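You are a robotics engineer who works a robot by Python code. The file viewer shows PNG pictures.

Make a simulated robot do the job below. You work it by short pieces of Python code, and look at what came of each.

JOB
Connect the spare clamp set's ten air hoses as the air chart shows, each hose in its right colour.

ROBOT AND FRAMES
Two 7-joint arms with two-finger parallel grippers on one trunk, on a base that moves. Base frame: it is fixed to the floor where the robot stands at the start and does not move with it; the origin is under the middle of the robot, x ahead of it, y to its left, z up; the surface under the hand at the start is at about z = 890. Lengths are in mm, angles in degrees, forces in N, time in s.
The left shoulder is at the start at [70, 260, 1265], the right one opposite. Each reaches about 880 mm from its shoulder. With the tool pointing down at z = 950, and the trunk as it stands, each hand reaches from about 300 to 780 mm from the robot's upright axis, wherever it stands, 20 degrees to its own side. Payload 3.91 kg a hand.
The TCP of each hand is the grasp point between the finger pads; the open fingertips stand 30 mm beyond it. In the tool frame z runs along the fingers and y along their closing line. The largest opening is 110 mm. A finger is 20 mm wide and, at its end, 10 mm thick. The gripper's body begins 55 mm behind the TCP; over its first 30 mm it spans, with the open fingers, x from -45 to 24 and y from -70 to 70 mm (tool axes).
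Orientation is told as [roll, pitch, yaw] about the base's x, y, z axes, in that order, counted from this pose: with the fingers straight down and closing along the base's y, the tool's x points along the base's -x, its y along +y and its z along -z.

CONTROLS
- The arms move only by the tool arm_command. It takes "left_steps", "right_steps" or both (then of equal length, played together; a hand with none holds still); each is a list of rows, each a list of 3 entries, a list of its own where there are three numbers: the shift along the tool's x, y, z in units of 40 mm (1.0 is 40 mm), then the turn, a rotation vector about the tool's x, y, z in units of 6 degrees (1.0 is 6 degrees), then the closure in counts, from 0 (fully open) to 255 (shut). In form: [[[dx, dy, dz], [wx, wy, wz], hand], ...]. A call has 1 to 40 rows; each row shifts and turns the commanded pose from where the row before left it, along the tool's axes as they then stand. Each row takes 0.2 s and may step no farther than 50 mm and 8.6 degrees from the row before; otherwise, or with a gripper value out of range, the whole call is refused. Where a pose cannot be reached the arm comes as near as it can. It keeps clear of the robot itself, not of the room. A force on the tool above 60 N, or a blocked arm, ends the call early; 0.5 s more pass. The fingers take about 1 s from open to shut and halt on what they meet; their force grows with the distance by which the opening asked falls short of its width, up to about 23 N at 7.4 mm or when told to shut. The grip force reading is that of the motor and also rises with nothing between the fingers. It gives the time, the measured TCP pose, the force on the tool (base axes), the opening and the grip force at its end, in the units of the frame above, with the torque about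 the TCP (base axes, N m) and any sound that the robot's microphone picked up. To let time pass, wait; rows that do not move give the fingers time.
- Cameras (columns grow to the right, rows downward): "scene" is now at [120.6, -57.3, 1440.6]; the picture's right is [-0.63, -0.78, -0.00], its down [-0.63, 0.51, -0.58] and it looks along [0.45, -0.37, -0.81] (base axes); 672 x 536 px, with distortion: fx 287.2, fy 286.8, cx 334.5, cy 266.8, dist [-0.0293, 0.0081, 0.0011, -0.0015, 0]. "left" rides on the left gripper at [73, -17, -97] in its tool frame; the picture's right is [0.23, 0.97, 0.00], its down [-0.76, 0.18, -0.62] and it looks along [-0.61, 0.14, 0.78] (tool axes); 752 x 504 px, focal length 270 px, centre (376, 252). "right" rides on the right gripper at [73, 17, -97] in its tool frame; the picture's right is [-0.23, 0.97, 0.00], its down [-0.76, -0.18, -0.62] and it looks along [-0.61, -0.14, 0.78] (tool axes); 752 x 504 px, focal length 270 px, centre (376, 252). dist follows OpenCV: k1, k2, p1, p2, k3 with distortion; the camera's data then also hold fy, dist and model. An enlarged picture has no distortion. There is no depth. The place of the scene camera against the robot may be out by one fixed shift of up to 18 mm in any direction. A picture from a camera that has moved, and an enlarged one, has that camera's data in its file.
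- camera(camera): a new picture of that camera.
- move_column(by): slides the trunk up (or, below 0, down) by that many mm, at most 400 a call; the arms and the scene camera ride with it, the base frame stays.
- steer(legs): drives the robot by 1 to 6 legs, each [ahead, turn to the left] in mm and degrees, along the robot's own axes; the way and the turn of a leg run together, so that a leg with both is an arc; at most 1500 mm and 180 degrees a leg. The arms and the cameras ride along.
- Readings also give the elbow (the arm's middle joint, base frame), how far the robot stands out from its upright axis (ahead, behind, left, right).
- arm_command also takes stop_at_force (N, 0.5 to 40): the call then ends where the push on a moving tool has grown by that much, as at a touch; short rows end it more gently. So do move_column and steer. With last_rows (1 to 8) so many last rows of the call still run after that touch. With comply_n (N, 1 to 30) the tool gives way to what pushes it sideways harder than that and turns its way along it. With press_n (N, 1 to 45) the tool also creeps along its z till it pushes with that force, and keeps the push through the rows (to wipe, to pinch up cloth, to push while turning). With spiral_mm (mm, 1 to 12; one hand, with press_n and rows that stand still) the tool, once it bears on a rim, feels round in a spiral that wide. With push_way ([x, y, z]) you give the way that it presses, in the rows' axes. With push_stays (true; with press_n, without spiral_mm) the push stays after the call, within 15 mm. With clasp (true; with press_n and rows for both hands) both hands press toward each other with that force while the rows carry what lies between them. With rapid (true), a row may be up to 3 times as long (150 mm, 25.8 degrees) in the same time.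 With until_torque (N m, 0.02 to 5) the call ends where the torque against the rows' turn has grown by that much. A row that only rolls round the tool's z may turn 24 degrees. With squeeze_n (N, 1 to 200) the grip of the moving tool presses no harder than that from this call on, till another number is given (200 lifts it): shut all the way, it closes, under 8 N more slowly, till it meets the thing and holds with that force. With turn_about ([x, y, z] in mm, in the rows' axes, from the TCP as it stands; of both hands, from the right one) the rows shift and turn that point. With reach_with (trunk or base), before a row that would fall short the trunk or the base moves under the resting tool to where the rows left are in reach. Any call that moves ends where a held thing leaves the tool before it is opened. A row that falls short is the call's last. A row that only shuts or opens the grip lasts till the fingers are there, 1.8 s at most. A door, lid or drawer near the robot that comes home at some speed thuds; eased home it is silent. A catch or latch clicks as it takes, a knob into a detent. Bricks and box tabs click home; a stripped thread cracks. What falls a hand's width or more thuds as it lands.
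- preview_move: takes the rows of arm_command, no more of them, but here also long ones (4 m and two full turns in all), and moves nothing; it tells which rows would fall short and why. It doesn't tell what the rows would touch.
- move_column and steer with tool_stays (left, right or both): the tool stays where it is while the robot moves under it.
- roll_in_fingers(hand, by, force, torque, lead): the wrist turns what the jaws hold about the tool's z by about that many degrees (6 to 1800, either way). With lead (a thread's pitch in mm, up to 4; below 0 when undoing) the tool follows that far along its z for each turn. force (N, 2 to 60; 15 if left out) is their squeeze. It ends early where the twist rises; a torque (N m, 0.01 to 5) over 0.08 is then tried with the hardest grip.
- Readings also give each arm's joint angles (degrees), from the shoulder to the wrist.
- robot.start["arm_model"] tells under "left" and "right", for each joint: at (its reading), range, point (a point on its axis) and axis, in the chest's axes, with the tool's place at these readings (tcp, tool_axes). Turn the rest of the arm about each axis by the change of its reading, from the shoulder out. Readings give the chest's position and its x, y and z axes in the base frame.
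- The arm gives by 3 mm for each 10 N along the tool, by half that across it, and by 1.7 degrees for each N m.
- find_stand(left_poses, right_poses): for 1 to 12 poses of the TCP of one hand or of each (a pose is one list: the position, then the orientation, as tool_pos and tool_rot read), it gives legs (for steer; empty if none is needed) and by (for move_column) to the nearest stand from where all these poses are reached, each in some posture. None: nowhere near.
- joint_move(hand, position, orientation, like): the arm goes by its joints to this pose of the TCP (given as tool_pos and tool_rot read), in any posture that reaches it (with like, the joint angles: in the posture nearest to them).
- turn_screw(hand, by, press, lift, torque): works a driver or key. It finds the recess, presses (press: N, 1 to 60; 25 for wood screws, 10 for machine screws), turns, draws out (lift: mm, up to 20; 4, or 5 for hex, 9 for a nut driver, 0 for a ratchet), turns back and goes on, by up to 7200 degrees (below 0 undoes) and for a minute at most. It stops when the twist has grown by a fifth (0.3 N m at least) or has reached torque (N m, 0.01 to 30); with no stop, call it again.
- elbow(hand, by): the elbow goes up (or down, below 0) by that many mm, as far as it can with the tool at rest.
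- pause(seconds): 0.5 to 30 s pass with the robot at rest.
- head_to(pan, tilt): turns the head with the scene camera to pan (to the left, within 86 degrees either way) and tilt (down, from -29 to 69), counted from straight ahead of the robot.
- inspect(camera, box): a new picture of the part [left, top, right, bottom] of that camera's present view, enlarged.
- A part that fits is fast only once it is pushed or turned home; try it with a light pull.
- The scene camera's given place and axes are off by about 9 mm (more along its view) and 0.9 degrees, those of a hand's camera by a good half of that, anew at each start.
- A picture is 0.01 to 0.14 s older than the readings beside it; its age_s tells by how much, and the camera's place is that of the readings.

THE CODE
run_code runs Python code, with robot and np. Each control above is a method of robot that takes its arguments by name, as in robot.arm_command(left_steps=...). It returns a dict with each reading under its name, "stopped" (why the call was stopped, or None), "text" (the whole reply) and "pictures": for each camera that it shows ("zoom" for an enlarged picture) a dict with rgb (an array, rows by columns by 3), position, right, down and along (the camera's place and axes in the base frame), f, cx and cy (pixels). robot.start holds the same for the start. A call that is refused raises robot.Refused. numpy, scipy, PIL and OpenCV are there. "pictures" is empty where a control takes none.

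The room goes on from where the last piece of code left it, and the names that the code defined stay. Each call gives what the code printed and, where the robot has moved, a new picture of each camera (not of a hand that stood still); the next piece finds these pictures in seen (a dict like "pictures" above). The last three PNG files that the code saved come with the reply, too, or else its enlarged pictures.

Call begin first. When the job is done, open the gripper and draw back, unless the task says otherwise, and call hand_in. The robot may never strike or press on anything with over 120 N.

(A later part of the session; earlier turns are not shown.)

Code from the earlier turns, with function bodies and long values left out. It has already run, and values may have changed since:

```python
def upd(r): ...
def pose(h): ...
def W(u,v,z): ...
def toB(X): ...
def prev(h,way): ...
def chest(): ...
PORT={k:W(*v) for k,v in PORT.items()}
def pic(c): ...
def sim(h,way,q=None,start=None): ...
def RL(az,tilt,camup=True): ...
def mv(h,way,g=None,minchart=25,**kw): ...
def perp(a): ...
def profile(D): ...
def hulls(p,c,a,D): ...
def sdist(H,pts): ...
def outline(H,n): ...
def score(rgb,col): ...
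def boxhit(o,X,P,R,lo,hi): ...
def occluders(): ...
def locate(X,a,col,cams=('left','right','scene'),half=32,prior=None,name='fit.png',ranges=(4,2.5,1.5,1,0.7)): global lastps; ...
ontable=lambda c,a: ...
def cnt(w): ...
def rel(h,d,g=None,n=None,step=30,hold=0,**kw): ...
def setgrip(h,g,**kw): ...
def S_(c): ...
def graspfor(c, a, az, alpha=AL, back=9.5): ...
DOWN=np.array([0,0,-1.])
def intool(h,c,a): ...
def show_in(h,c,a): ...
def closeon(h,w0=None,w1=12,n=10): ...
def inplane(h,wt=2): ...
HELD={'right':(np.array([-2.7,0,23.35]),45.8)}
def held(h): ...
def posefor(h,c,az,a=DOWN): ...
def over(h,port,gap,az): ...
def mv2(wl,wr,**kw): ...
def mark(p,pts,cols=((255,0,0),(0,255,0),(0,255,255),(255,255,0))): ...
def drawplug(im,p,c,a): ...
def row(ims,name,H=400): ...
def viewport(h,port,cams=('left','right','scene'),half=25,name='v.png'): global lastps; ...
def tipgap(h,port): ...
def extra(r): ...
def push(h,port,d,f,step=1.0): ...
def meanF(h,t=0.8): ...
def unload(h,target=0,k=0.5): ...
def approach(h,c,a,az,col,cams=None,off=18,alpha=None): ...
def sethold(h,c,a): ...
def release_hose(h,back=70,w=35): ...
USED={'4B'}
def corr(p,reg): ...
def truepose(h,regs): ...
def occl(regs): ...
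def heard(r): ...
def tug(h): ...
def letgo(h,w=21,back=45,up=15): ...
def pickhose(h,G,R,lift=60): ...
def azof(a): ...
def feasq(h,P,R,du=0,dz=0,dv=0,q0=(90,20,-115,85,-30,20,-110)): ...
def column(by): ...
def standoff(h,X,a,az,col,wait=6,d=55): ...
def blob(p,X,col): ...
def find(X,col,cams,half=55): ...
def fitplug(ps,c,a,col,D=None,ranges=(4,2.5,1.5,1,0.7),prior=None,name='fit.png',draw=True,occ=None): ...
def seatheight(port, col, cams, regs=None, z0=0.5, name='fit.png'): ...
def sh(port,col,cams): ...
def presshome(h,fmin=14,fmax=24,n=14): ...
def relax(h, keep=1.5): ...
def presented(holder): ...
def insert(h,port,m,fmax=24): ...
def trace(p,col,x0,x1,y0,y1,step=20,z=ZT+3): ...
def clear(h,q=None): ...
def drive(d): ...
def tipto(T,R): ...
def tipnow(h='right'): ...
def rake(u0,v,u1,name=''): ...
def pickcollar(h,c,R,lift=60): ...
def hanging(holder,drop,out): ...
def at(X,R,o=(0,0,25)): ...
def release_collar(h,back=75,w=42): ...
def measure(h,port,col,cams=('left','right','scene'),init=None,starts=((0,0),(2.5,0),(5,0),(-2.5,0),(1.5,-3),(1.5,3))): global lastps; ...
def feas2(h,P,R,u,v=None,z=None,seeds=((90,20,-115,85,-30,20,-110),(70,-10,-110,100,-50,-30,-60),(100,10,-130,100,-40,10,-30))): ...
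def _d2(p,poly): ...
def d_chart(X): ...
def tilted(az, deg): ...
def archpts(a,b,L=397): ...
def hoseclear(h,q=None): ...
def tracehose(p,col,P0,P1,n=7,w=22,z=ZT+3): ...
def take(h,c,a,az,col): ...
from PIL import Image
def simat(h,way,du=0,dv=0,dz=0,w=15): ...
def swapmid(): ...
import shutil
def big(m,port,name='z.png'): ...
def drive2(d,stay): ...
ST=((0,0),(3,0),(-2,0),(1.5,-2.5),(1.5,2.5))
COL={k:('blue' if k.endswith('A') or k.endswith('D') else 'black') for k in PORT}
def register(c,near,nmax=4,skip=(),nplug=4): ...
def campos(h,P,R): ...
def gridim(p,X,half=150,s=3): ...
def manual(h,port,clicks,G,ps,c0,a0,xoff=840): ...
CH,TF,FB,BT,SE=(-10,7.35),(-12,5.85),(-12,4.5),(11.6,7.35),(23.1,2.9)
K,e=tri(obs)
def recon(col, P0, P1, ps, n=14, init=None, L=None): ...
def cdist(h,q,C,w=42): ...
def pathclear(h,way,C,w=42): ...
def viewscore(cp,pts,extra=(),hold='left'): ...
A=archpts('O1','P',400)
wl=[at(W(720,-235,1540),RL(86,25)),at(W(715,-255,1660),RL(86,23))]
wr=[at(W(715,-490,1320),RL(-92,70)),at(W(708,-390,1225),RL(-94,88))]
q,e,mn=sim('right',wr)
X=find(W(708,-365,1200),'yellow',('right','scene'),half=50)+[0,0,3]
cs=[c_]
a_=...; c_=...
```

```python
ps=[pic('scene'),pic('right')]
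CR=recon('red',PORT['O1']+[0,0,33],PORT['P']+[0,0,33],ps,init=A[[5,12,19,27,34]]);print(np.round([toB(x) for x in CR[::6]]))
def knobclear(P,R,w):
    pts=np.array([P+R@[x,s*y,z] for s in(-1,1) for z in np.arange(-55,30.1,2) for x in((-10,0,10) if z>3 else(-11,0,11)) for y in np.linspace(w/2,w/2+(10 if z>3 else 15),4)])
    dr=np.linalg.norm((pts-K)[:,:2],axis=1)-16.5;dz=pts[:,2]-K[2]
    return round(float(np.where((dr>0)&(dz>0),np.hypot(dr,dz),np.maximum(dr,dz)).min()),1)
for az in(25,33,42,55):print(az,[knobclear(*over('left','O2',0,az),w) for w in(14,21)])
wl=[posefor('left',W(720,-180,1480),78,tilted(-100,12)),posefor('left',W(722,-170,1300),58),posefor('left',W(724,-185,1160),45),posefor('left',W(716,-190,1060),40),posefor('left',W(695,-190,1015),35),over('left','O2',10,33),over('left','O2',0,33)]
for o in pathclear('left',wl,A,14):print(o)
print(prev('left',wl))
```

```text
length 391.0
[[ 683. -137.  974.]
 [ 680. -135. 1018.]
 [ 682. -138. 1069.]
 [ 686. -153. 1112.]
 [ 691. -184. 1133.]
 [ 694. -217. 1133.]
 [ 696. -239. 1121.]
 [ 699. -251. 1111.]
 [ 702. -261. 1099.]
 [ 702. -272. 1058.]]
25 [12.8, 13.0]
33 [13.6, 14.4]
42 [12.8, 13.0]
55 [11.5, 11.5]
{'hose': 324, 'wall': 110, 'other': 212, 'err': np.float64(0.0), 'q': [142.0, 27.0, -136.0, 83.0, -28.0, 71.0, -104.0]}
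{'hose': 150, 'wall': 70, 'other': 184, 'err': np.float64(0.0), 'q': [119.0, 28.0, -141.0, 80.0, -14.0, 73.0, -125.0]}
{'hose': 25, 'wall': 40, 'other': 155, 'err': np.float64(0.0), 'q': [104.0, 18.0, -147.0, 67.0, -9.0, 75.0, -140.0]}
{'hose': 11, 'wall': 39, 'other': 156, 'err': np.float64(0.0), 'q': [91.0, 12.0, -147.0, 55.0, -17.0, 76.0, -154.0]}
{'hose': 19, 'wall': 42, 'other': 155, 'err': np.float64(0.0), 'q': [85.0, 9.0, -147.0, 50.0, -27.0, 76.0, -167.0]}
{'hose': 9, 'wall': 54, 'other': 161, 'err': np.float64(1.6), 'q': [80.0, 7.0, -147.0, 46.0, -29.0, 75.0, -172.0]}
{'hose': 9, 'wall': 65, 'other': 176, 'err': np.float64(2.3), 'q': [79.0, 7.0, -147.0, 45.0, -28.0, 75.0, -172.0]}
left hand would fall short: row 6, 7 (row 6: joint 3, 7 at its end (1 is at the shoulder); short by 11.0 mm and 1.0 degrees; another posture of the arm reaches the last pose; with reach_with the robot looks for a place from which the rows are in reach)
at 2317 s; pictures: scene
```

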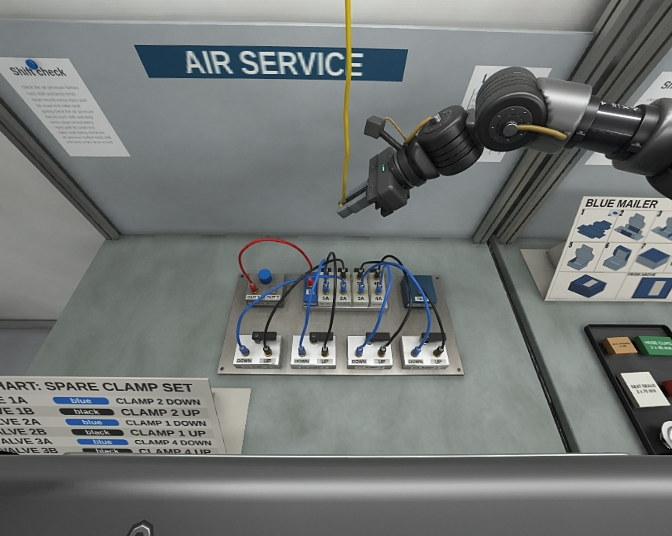

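```python
r=mv2(wl[:2],[posefor('right',W(725,-420,1225),-96),posefor('right',W(745,-455,1230),-96)],step=12,astep=3,hold=2)
for dz in(0,-40,-90,-140):
    for az in(36,42,48):
        q,e,mg,ch,wa,hc,hk=simat('left',[posefor('left',W(724,-185,1160),48),posefor('left',W(716,-190,1060),az+3),over('left','O2',-12,az)],0,0,dz)
        print(dz,az,q,e,mg,ch,wa,hc,hk)
```

```text
left [ 729.61 -157.31 1318.6 ] q [ 118.   29. -137.   79.  -22.   72. -130.] {'chart': 265, 'wall': 70, 'low': 1294} F [0.2, 0.2, -0.6] w 13.9
right [ 741.85 -468.29 1247.2 ] q [  94.   40.  -94.   98.  -45.   19. -107.] {'chart': 412, 'wall': 112, 'low': 1222} F [0.2, 0.5, 0.0] w 13.5
btw 264
0 36 [  77.    7. -147.   41.  -28.   76. -171.] 0.1 0 145 37 11 O1
0 42 [  78.   11. -147.   49.  -14.   70. -155.] 0.0 0 153 46 4 O1
0 48 [  79.   15. -146.   54.   -9.   65. -148.] 0.0 1 157 46 3 O1
-40 36 [  84.   10. -147.   52.  -23.   73. -165.] 0.0 0 136 37 15 O1
-40 42 [  85.   14. -147.   58.  -13.   68. -153.] 0.1 0 140 46 9 O1
-40 48 [  85.   17. -145.   62.  -10.   63. -147.] 0.0 2 141 46 3 O1
-90 36 [  91.   13. -147.   62.  -21.   71. -160.] 0.1 0 114 37 11 O1
-90 42 [  92.   16. -147.   66.  -13.   67. -150.] 0.1 0 117 46 9 O1
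-90 48 [  92.   20. -145.   70.  -12.   62. -146.] 0.0 2 117 46 3 O1
-140 36 [  98.   14. -147.   68.  -20.   71. -157.] 0.1 0 86 37 15 O1
-140 42 [  99.   18. -147.   72.  -13.   67. -148.] 0.0 0 87 46 12 O1
-140 48 [  98.   22. -144.   76.  -15.   62. -144.] 0.0 3 87 46 1 O1
at 2324 s; pictures: scene, right, left
```

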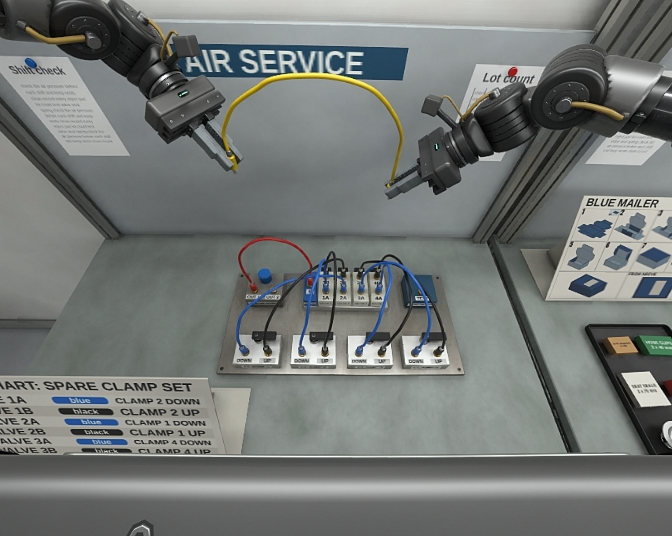

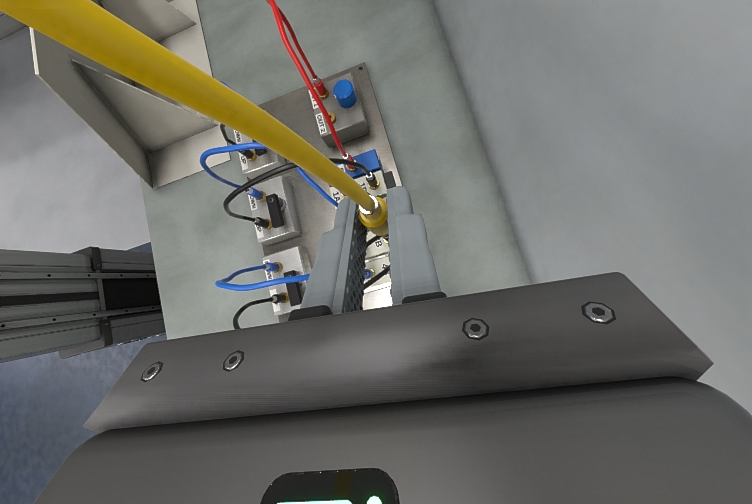

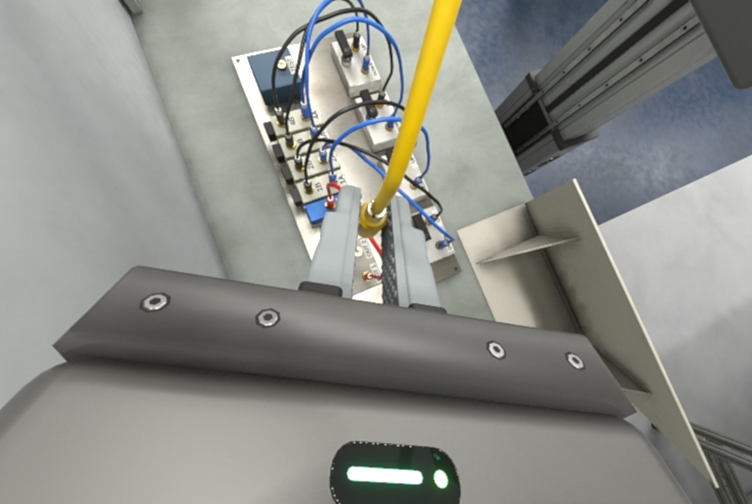

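```python
r=upd(robot.move_column(by=-90.0,tool_stays='both'));print(toB(chest()[0]),r['stopped'],toB(pose('left')[0]),toB(pose('right')[0]))
wl=[posefor('left',W(724,-185,1165),47),posefor('left',W(718,-190,1060),43)]
wr=[posefor('right',W(750,-455,1225),-90),posefor('right',W(755,-445,1215),-84)]
print(prev('left',wl+[posefor('left',W(695,-190,1015),40),over('left','O2',-12,40)]))
r=mv2(wl,wr,step=8,astep=3,hold=3);print(hoseclear('left'),hoseclear('right'))
```

```text
[ 170.55 -347.67 1340.5 ] None [ 729.48 -157.26 1319.1 ] [ 742.42 -468.39 1247.4 ]
every row is in reach
left [ 728.53 -178.99 1075.3 ] q [ 102.   17. -146.   67.  -12.   75. -144.] {'chart': 147, 'wall': 41, 'low': 1051} F [0.3, 0.2, -0.7] w 13.9
right [ 755.22 -459.63 1230.1 ] q [ 103.   33.  -96.   86.  -53.   38. -117.] {'chart': 414, 'wall': 81, 'low': 1205} F [-1.0, 0.0, -1.0] w 13.5
btw 235
{'4B': 253, '4A': 255, '3A': 218, '3B': 215, '2A': 123, '2B': 122, '1A': 125, '1B': 116, 'O1': 26} {'4B': 119, '4A': 130, '3A': 137, '3B': 142, '2A': 198, '2B': 177, '1A': 182, '1B': 165, 'O1': 208}
at 2333 s; pictures: scene, right, left
```

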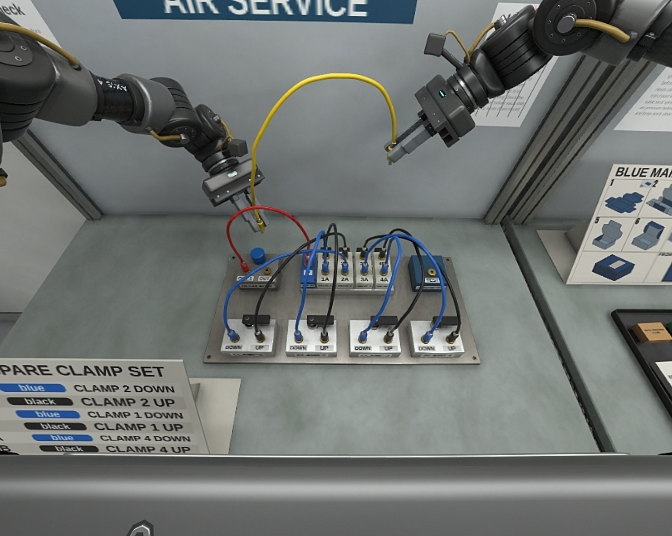

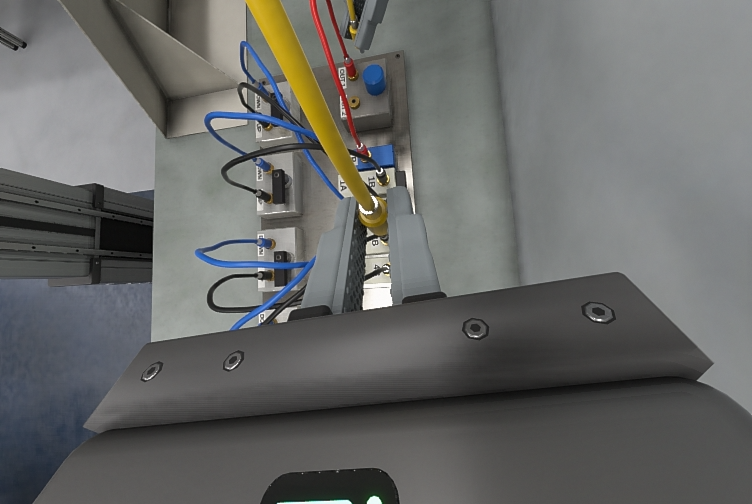

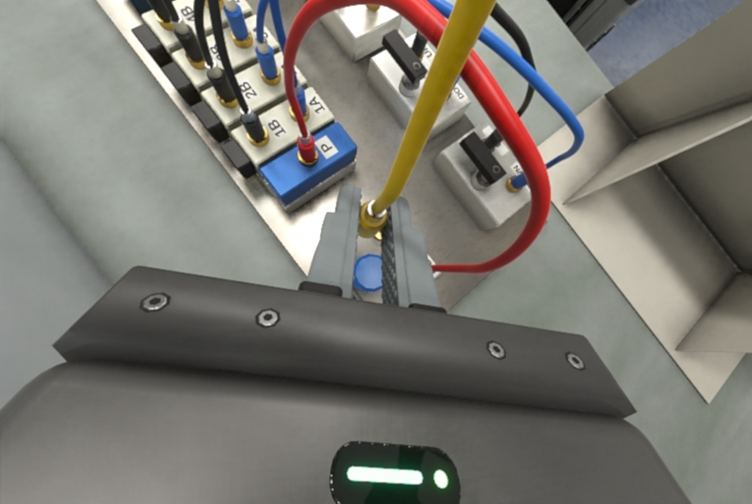

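```python
r=mv2([posefor('left',W(695,-190,1015),40),over('left','O2',8,40)],[posefor('right',W(750,-430,1205),-86),posefor('right',W(745,-405,1195),-90)],step=6,astep=3,hold=3)
print(hoseclear('left'),hoseclear('right'),knobclear(*pose('left'),14))
m=measure('left','O2','yellow',starts=ST[:3]);big(m,'O2','big.png')
```

```text
left [ 695.52 -178.04  990.1 ] q [  95.   16. -148.   68.  -13.   68. -150.] {'chart': 126, 'wall': 71, 'low': 966} F [0.2, -0.1, -0.4] w 13.9
right [ 744.6  -421.48 1211.6 ] q [  99.   32.  -92.   92.  -50.   26. -107.] {'chart': 379, 'wall': 100, 'low': 1188} F [-1.0, -0.3, 0.1] w 13.5
btw 209
{'4B': 255, '4A': 254, '3A': 208, '3B': 210, '2A': 128, '2B': 126, '1A': 117, '1B': 119, 'O1': 12} {'4B': 112, '4A': 119, '3A': 124, '3B': 131, '2A': 162, '2B': 140, '1A': 142, '1B': 125, 'O1': 164} 19.6
 reg left ['P*', '1A*', '1B*', 'C1U*'] [-0.44 -0.79 -0.04] [-0.02  0.02  0.01] res [0.12, 0.04, 0.14, 0.05]
 reg right ['C1U*', 'C1D*', 'C2U*', 'C3D*'] [ 0.26 -0.34 -0.24] [-0.03 -0.02  0.02] res [0.08, 0.1, 0.4, 0.19]
 reg scene ['TEST', 'O1*', '1A*', 'C1U*', 'C1D*'] [-0.07  0.15  0.12] [-0.02  0.01 -0.  ] res [0.01, 0.16, 0.03, 0.17, 0.01]
   start 0 0 88 [ 0.46 -0.24  7.78]
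   start 3 0 81 [ 0.57 -0.18  7.63]
   start -2 0 79 [-1.35 -1.05 10.17]
in tool [-3.84  0.92 22.06] alpha 45.9 side 0.1 [(40, 72), (2, 36), (46, 56)] 
tip-port [ 0.46 -0.24  7.78] axis deg [-1.33 -1.14]
at 2337 s; pictures: scene, right, left, fit.png
```

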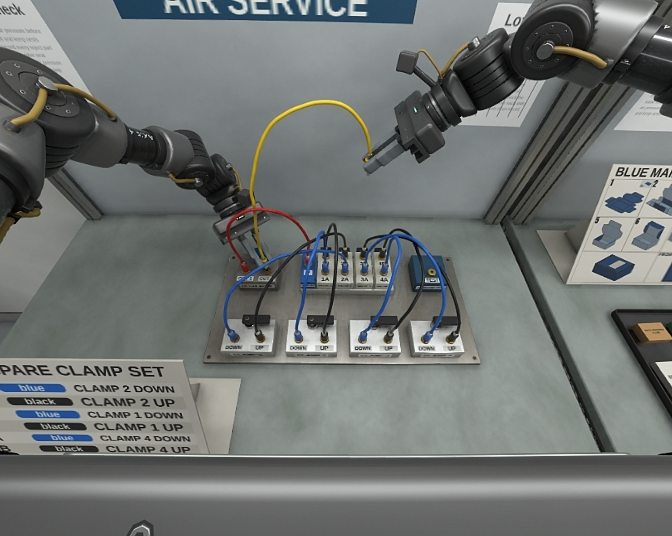

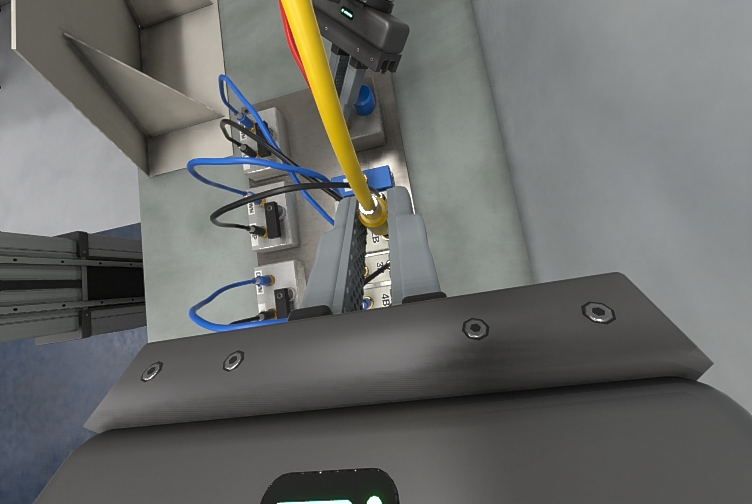

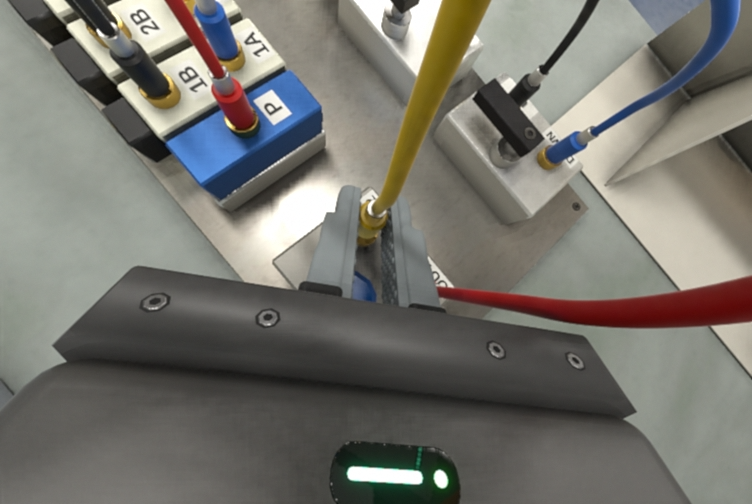

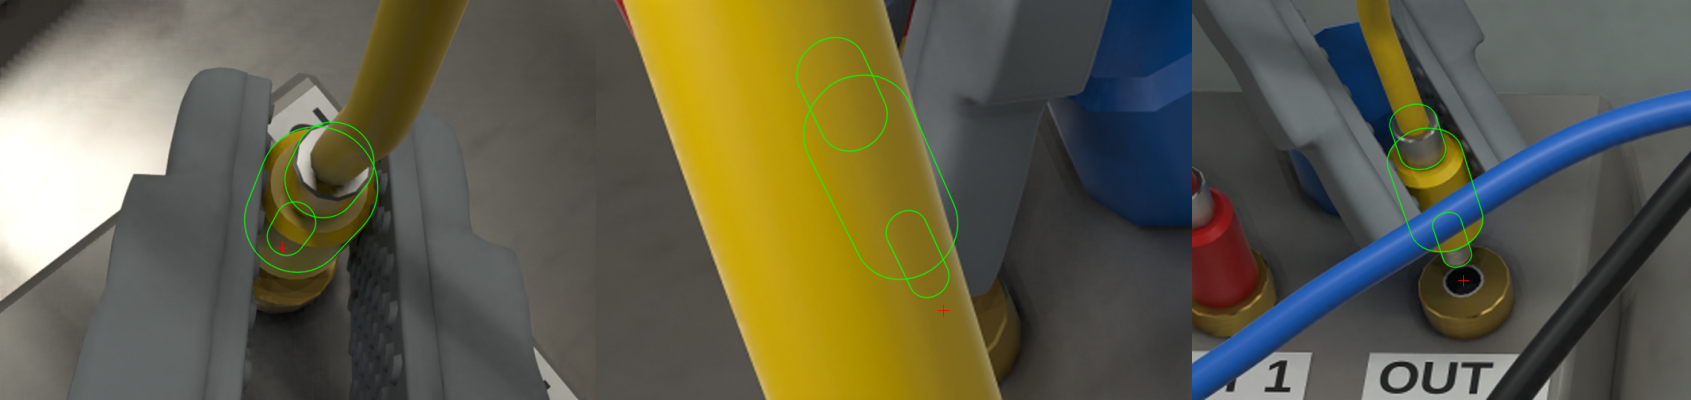

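```python
ps2=[lastps[0],lastps[2]];lastps=ps2
G=[gridim(p,m['c']+[0,0,-3],140,3) for p in ps2]
Image.fromarray(np.hstack([g[0] for g in G])).save('grid.png')
```

```text
origin 243 122 scale 3
origin 190 124 scale 3
at 2337 s; pictures: grid.png
```

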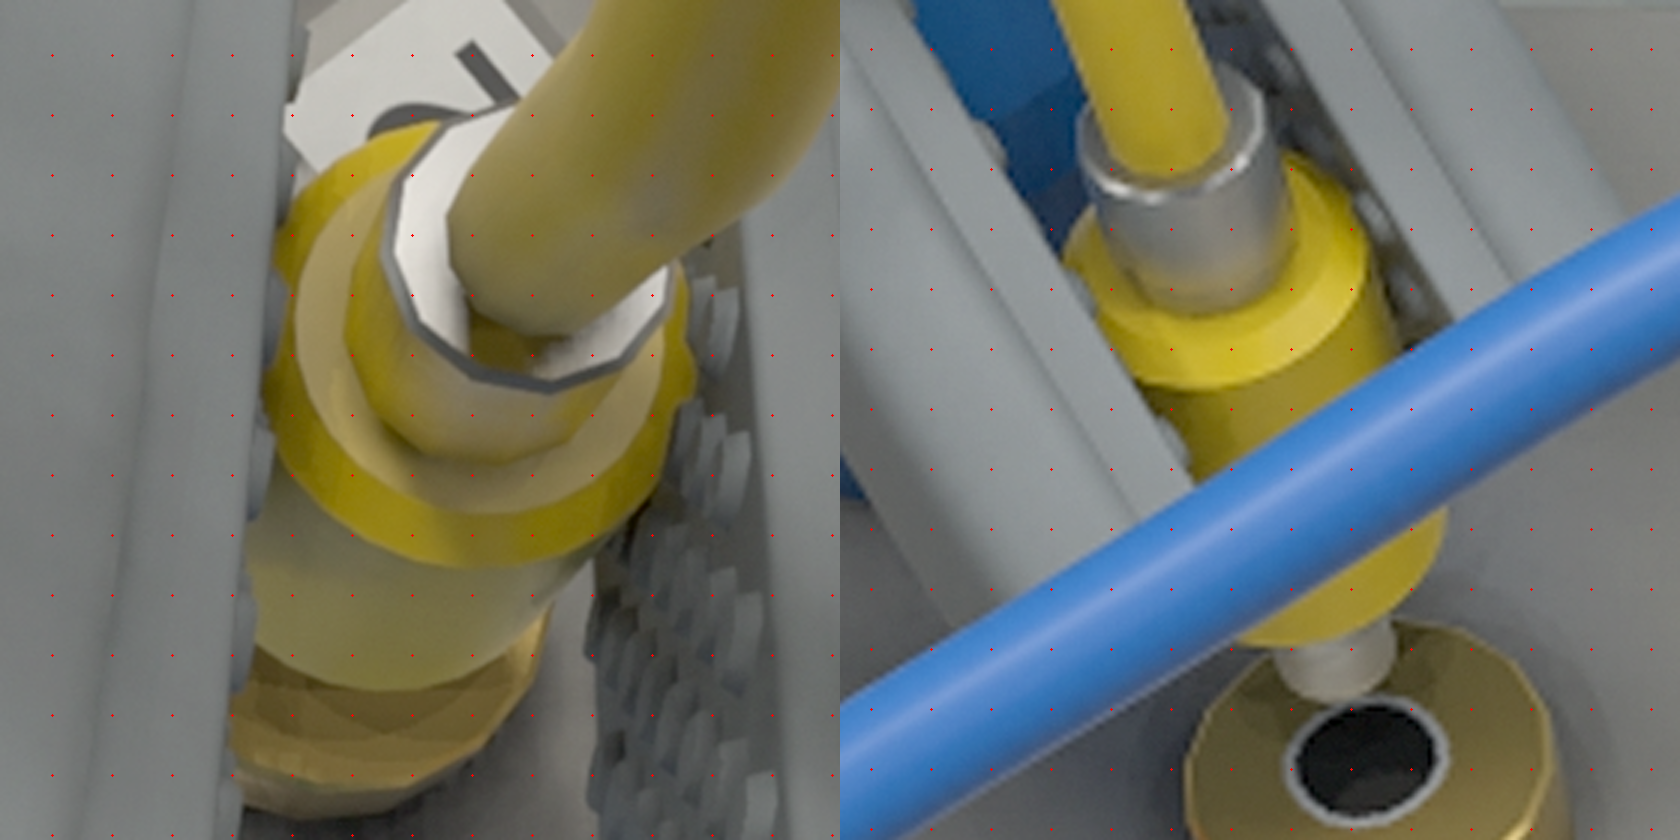

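View /workdir/runs/start0/grid.png

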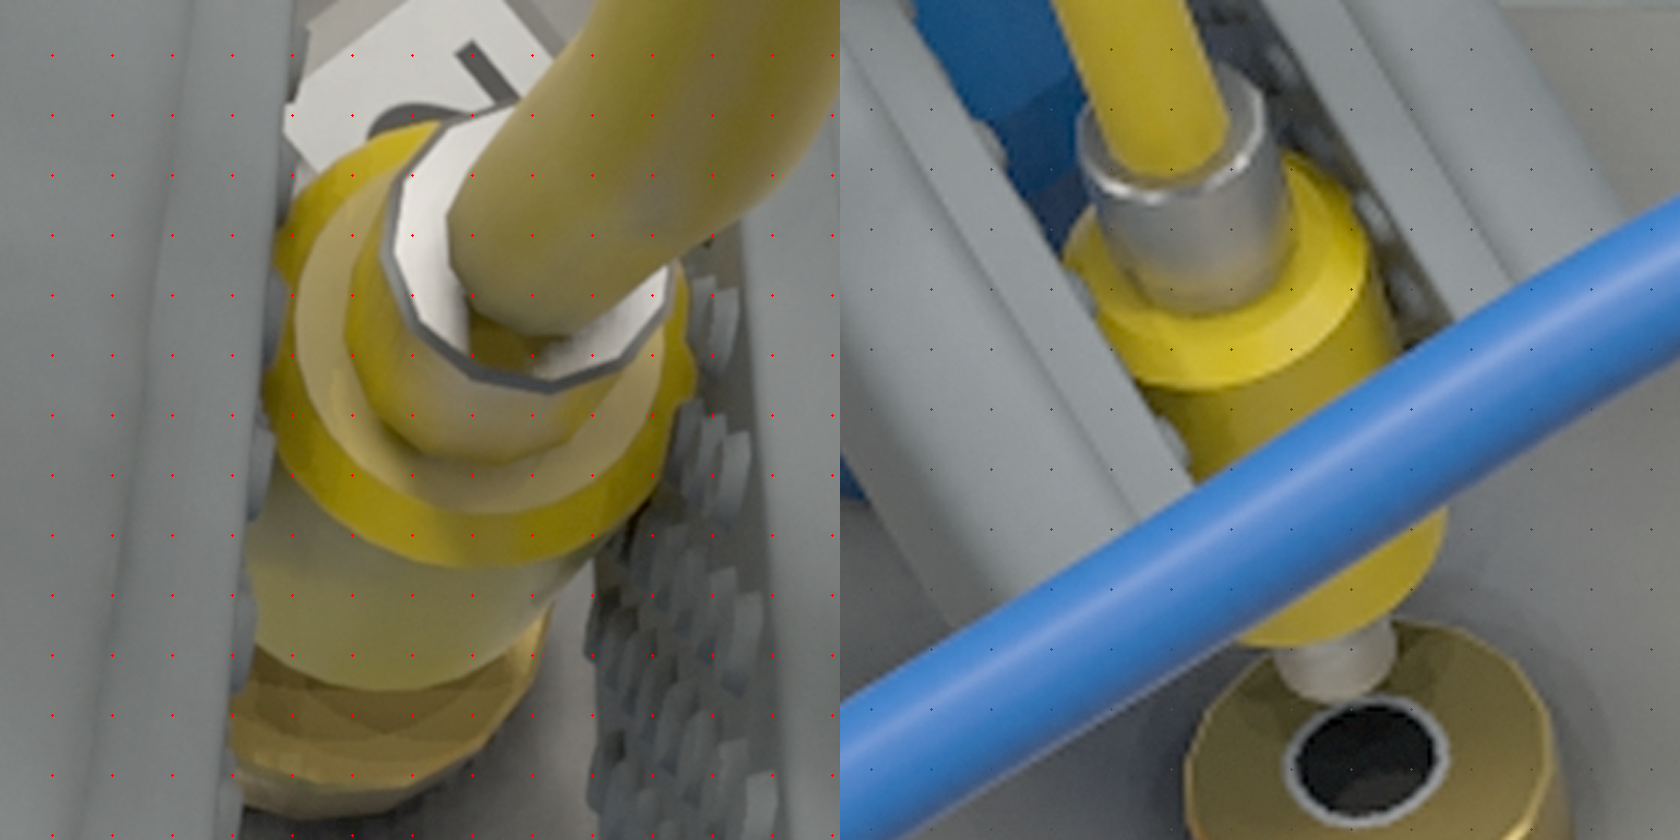

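```python
clicks=[(0,CH,[(280,460),(340,522),(410,558),(480,568),(560,555),(635,510),(680,440),(695,370),(305,190),(370,140),(430,122)]),
(0,TF,[(390,175),(322,225),(295,310),(310,400),(360,468),(425,505),(495,514),(575,492),(640,425),(663,345)]),
(0,FB,[(345,325),(380,420),(440,455),(500,463),(568,440)]),(0,BT,[(260,648),(320,680),(390,690),(460,676),(520,640)]),
(1,CH,[(1135,378),(1190,389),(1260,378),(1325,338),(1362,285),(1368,230),(1335,180),(1290,152)]),
(1,TF,[(1110,315),(1160,342),(1220,342),(1280,310),(1318,255),(1312,200)]),
(1,FB,[(1130,280),(1170,310),(1220,314),(1268,285),(1295,235)]),(1,BT,[(1250,643),(1310,643),(1380,618),(1430,570),(1446,520)]),
(1,SE,[(1285,680),(1320,699),(1365,690),(1393,660)])]
m=manual('left','O2',clicks,G,ps2,m['c'],m['a']);big(m,'O2','big.png')
if np.linalg.norm((m['tip']-PORT['O2'])[:2])<2.5 and np.degrees(np.arccos(-m['a'][2]))<2.2:
    ok=insert('left','O2',m);print(ok,knobclear(*pose('left'),21))
```

```text
rms 0.18 in tool [-4.2   0.4  22.87] alpha 47.2 side -0.0 tip-port [1.46 0.34 6.97] axis [-0.19 -0.32]
  depth:force ['0.6:0.1', '2.6:2.3', '4.2:2.9', '6.2:6.0', '8.4:9.8', '9.9:8.2', '10.2:8.6 snap', '10.6:14.0', '10.6:19.0']
  rest [-0.16 -0.06  0.59]
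True 7.3
at 2357 s; pictures: scene, left, big.png
```

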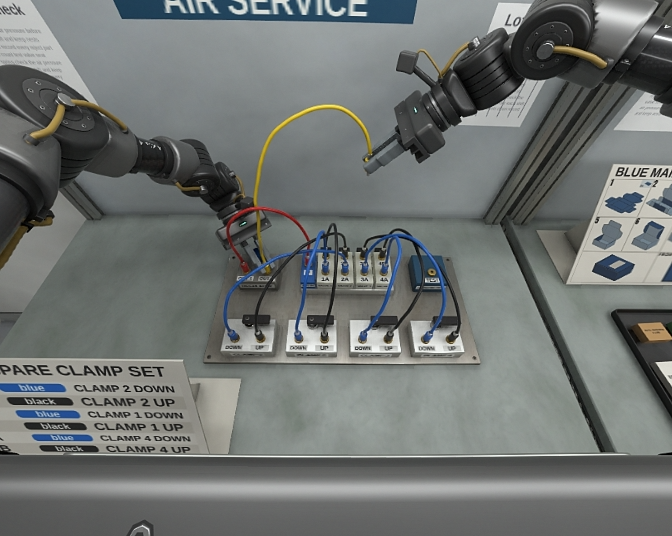

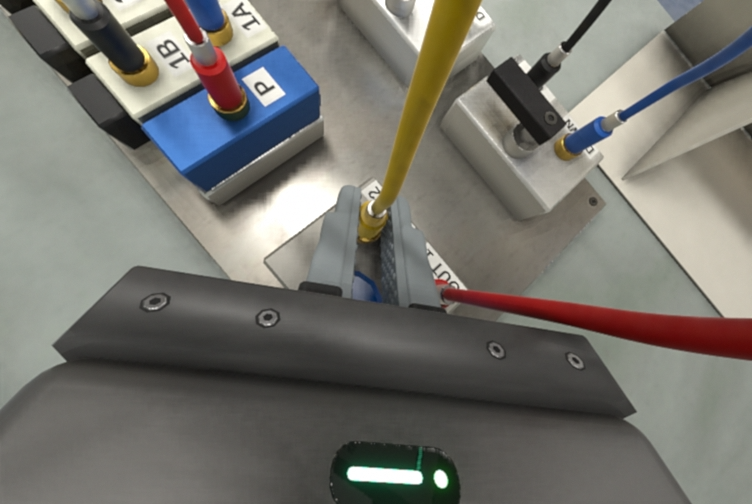

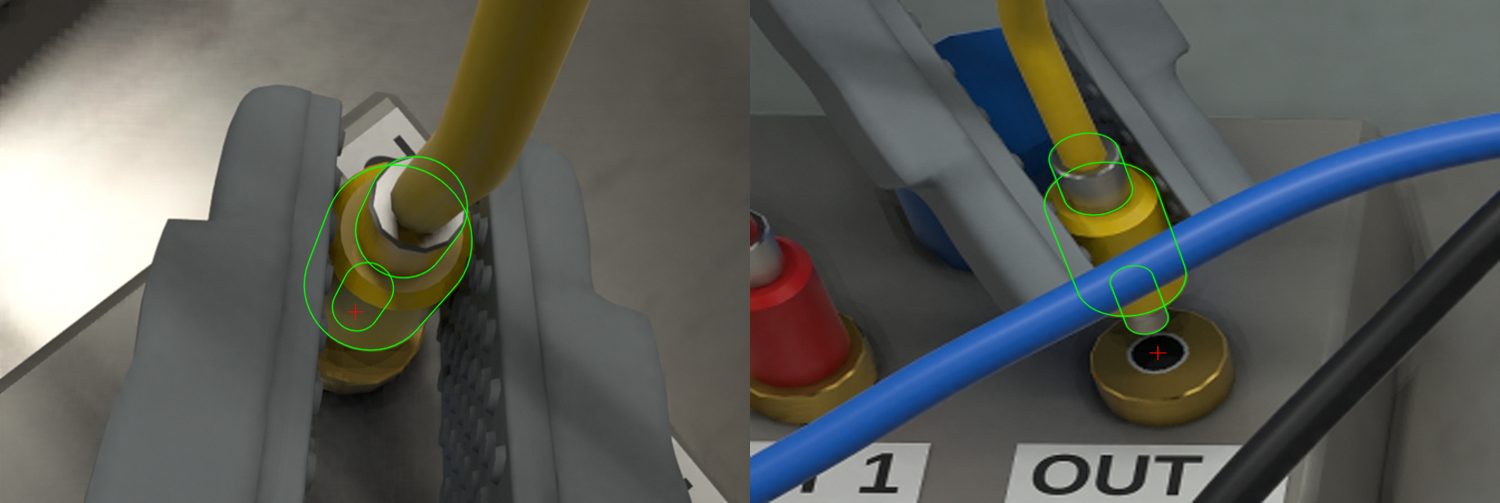

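```python
r=letgo('left',w=21,back=45,up=8);USED.add('O2');print(clear('left'))
P,R=pose('left');way=[(P+W(8,0,40),R),(P+W(14,5,150),RL(46,46))]
for o in pathclear('left',way,CR,21):print(o)
r=mv('left',way,step=8,stop_at_force=2.5)
r=mv('left',[(W(755,-90,1200),RL(70,45))],step=15,hold=2)
for k in('O2','O1'):
    print(k,sh(k,COL[k],('left','scene')));shutil.copy('fit.png','seat_%s.png'%k)
```

```text
left w 21.6 []
{'chart': 127, 'wall': 47, 'low': 984}
{'hose': 14, 'wall': 39, 'other': 216, 'err': np.float64(0.2), 'q': [99.0, 16.0, -147.0, 62.0, -21.0, 77.0, -156.0]}
{'hose': 9, 'wall': 40, 'other': 216, 'err': np.float64(0.2), 'q': [112.0, 21.0, -143.0, 71.0, -27.0, 77.0, -150.0]}
left [ 733.48 -151.83 1159.3 ] q [ 112.   21. -144.   71.  -23.   78. -147.] pred [ 112.   21. -143.   71.  -27.   77. -149.] {'chart': 172, 'wall': 45, 'low': 1134} btw 217 F [0.0, -0.6, 0.0]
left [ 754.22  -90.04 1199.5 ] q [ 116.   36. -135.   76.  -33.   67. -135.] pred [ 116.   35. -136.   76.  -30.   67. -134.] {'chart': 179, 'wall': 68, 'low': 1176} btw 276 F [-0.3, -0.9, -0.5]
O2 (np.float64(-0.84), [(74, 93), (55, 88)])
O1 (np.float64(-0.1), [(29, 34), (85, 86)])
at 2370 s; pictures: scene, left, seat_O2.png, fit.png, seat_O1.png
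```

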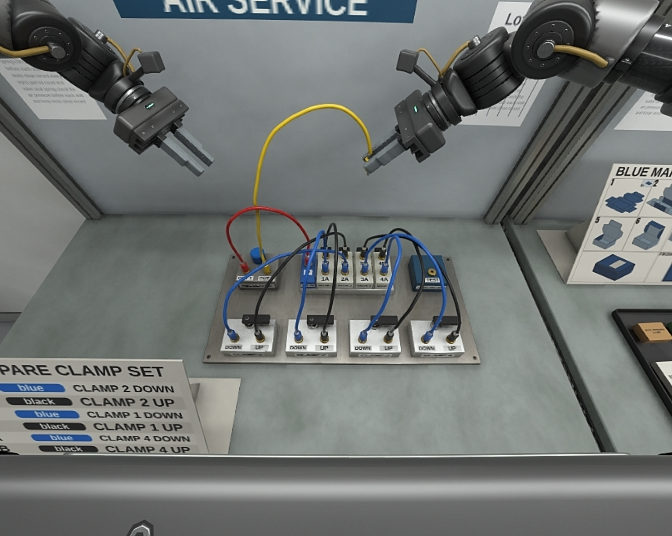

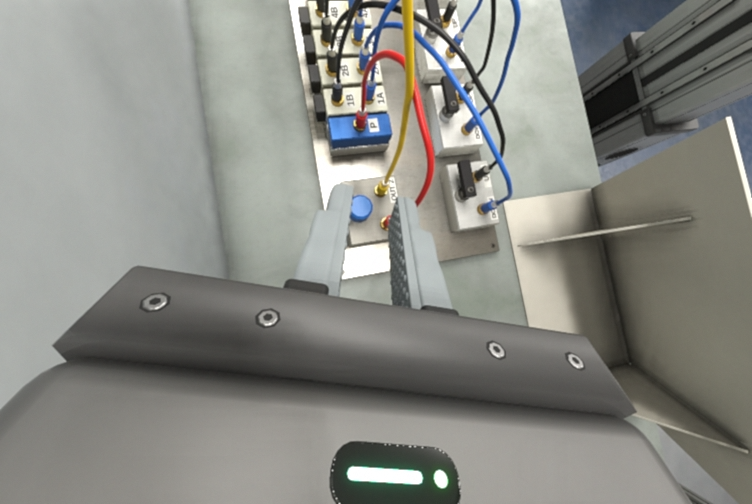

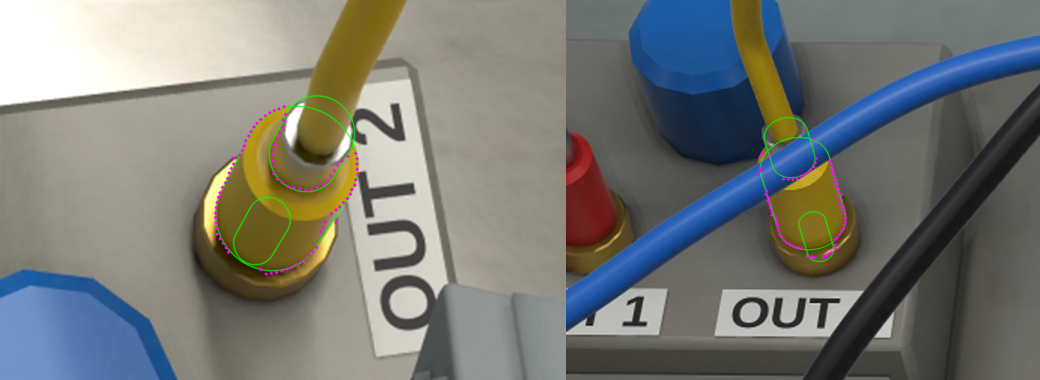

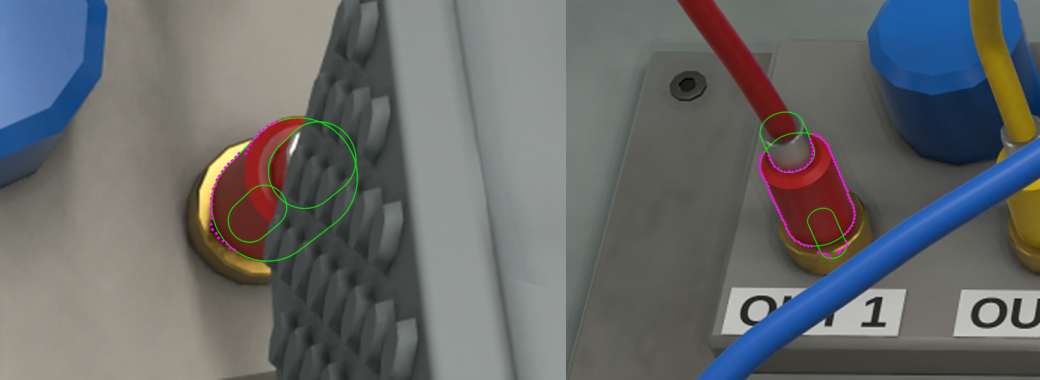

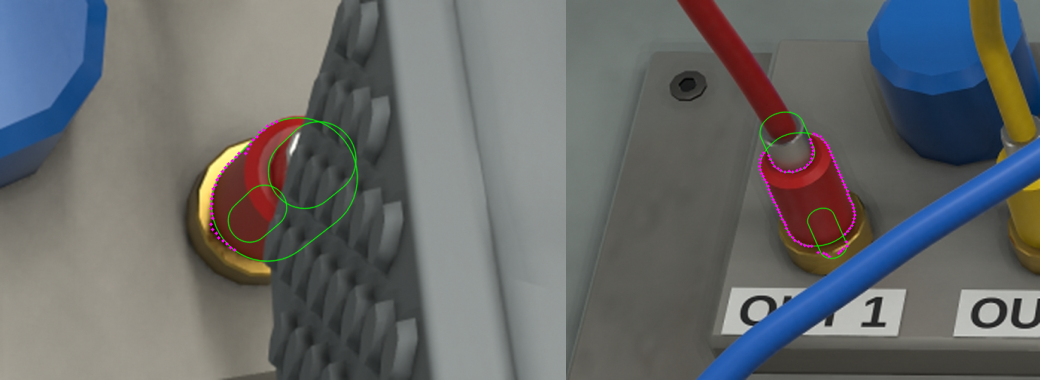

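```python
way=[posefor('right',W(775,-470,1150),-86),posefor('right',W(780,-540,1060),-82),posefor('right',W(745,-572,1015),-80)]
q,e,mn=sim('right',way+[over('right','TEST',-12,-80)]);print(q,e,mn,hoseclear('right',q))
r=mv('right',way,step=8,astep=3,hold=3,stop_at_force=2.5);print(hoseclear('right'))
r=mv('left',[(W(760,-200,1290),RL(80,48)),(W(745,-380,1250),RL(80,50))],g=cnt(8),step=20,hold=2)
```

```text
[  80.   47. -109.   86.  -40.   34. -145.] 0.0 {'chart': 398, 'wall': 54, 'low': 944, 'other': 298} {'4B': 108, '4A': 105, '3A': 134, '3B': 96, '2A': 195, '2B': 197, '1A': 240, '1B': 242, 'O1': 281}
right [ 746.05 -587.01 1031.6 ] q [  87.   41. -109.   76.  -45.   42. -144.] pred [  88.   41. -109.   75.  -45.   42. -144.] {'chart': 458, 'wall': 88, 'low': 1007} btw 404 F [0.8, -0.1, -0.8]
{'4B': 96, '4A': 109, '3A': 149, '3B': 125, '2A': 196, '2B': 188, '1A': 240, '1B': 231, 'O1': 277}
left [ 745.77 -379.15 1251.6 ] q [ 107.   18. -106.   83.  -30.   38. -100.] pred [ 107.   18. -106.   83.  -29.   38. -100.] {'chart': 166, 'wall': 88, 'low': 1226} btw 183 F [-0.3, 0.0, -0.1]
at 2385 s; pictures: scene, right, left
```

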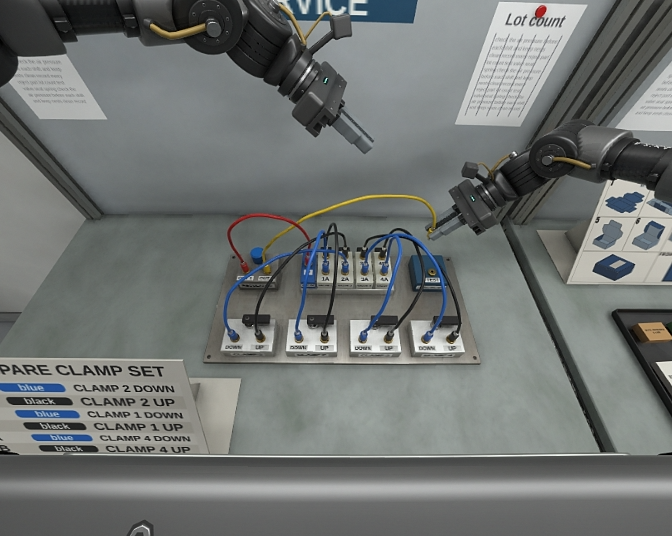

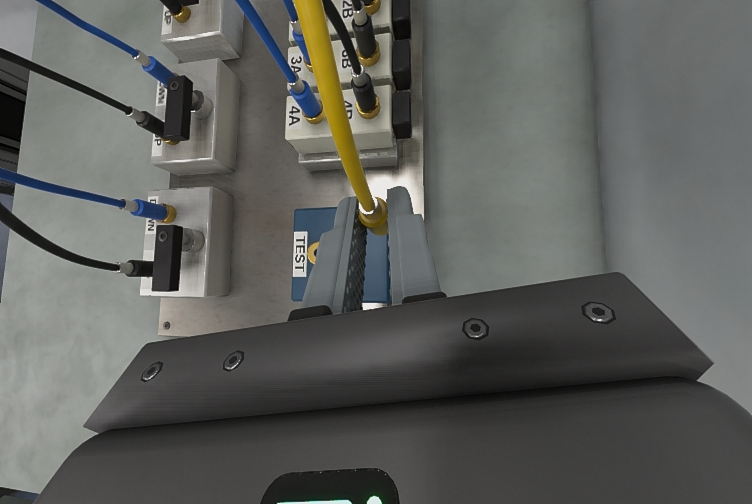

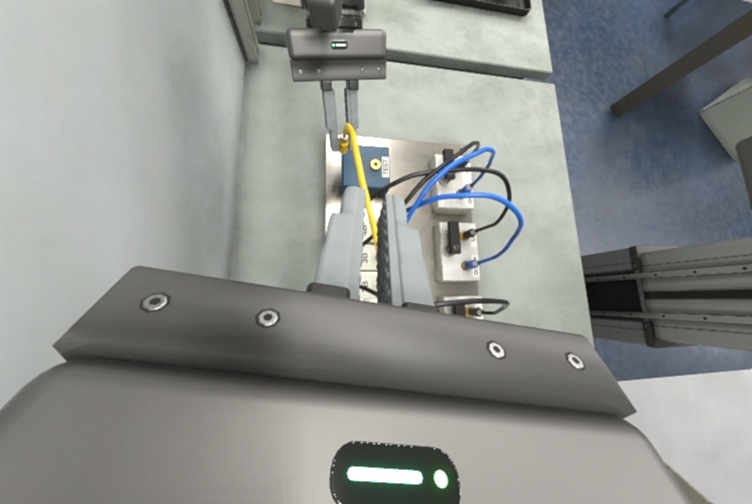

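```python
r=mv('right',[posefor('right',W(705,-580,995),-84),over('right','TEST',8,-86)],step=5,astep=2,hold=3,stop_at_force=2.5);print(toB(meanF('right')))
m=measure('right','TEST','yellow',starts=ST[:3]);big(m,'TEST','big.png')
```

```text
right [ 684.98 -597.24  989.  ] q [  80.   51. -105.   92.  -39.   28. -138.] pred [  80.   51. -105.   92.  -39.   28. -138.] {'chart': 458, 'wall': 157, 'low': 964} btw 215 F [0.5, -0.7, -0.5]
[ 0.11  0.08 -0.24]
 reg left ['C4D*', 'C3U*', 'C3D*'] [-0.05 -0.19 -0.76] [ 0.   -0.03 -0.01] res [0.32, 0.6, 0.24]
 reg right ['4A*', 'C4U*', 'C4D*', 'C3U*'] [ 0.81 -0.07  0.81] [-0.08 -0.05  0.02] res [0.3, 0.4, 0.45, 0.79]
 reg scene ['4A*', 'C4U*', '3A*', 'C4D*'] [ 0.03  0.05 -0.05] [ 0.   -0.01 -0.04] res [0.02, 0.27, 0.13, 0.52]
   start 0 0 64 [0.1  0.71 4.23]
   start 3 0 59 [0.13 0.41 3.8 ]
   start -2 0 68 [0.33 0.86 4.85]
in tool [-2.77 -1.62 25.53] alpha 42.9 side -0.1 [(19, 43), (29, 71), (20, 42)] 
tip-port [0.33 0.86 4.85] axis deg [-0.09  1.36]
at 2390 s; pictures: scene, right, fit.png
```

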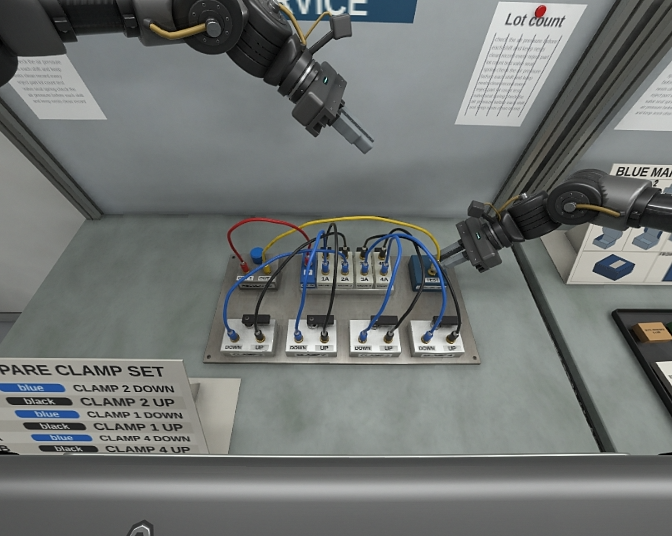

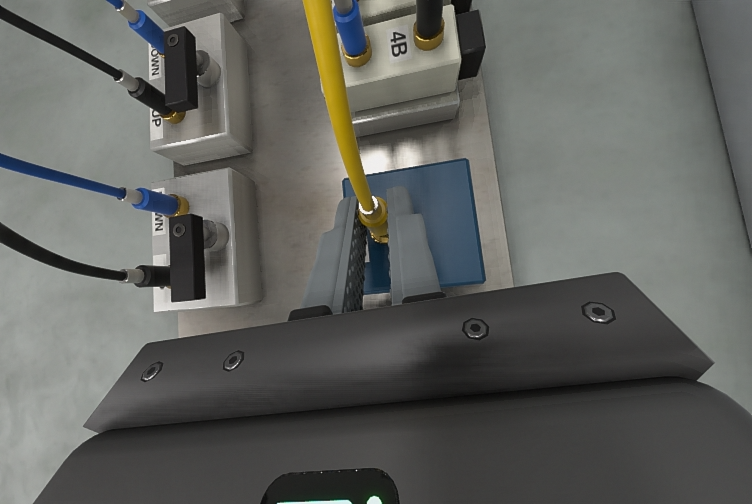

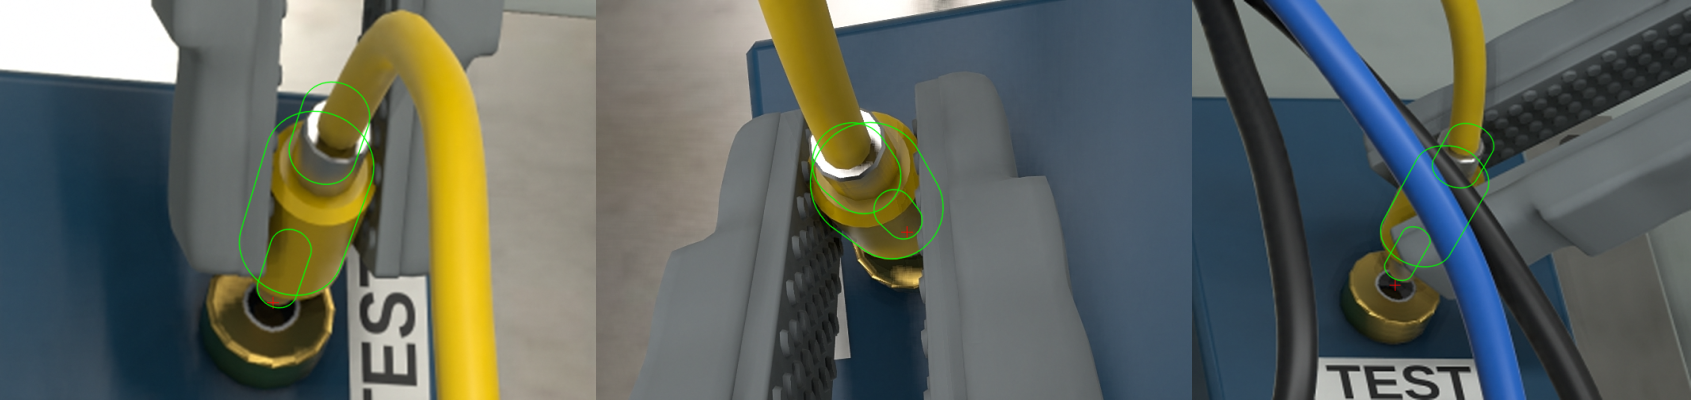

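```python
G=[gridim(p,m['c']+[0,0,-6],160,2.5) for p in lastps]
Image.fromarray(np.hstack([g[0] for g in G])).save('grid.png');print([g[0].shape for g in G])
```

```text
origin 215 122 scale 2.5
origin 207 95 scale 2.5
origin 154 137 scale 2.5
[(800, 800, 3), (800, 800, 3), (800, 800, 3)]
at 2390 s; pictures: none, as the robot has not moved
```

```python
Image.fromarray(np.hstack([G[0][0],G[1][0]])).save('gridA.png');Image.fromarray(G[2][0]).save('gridB.png')
```

```text
at 2390 s; pictures: gridA.png, gridB.png
```

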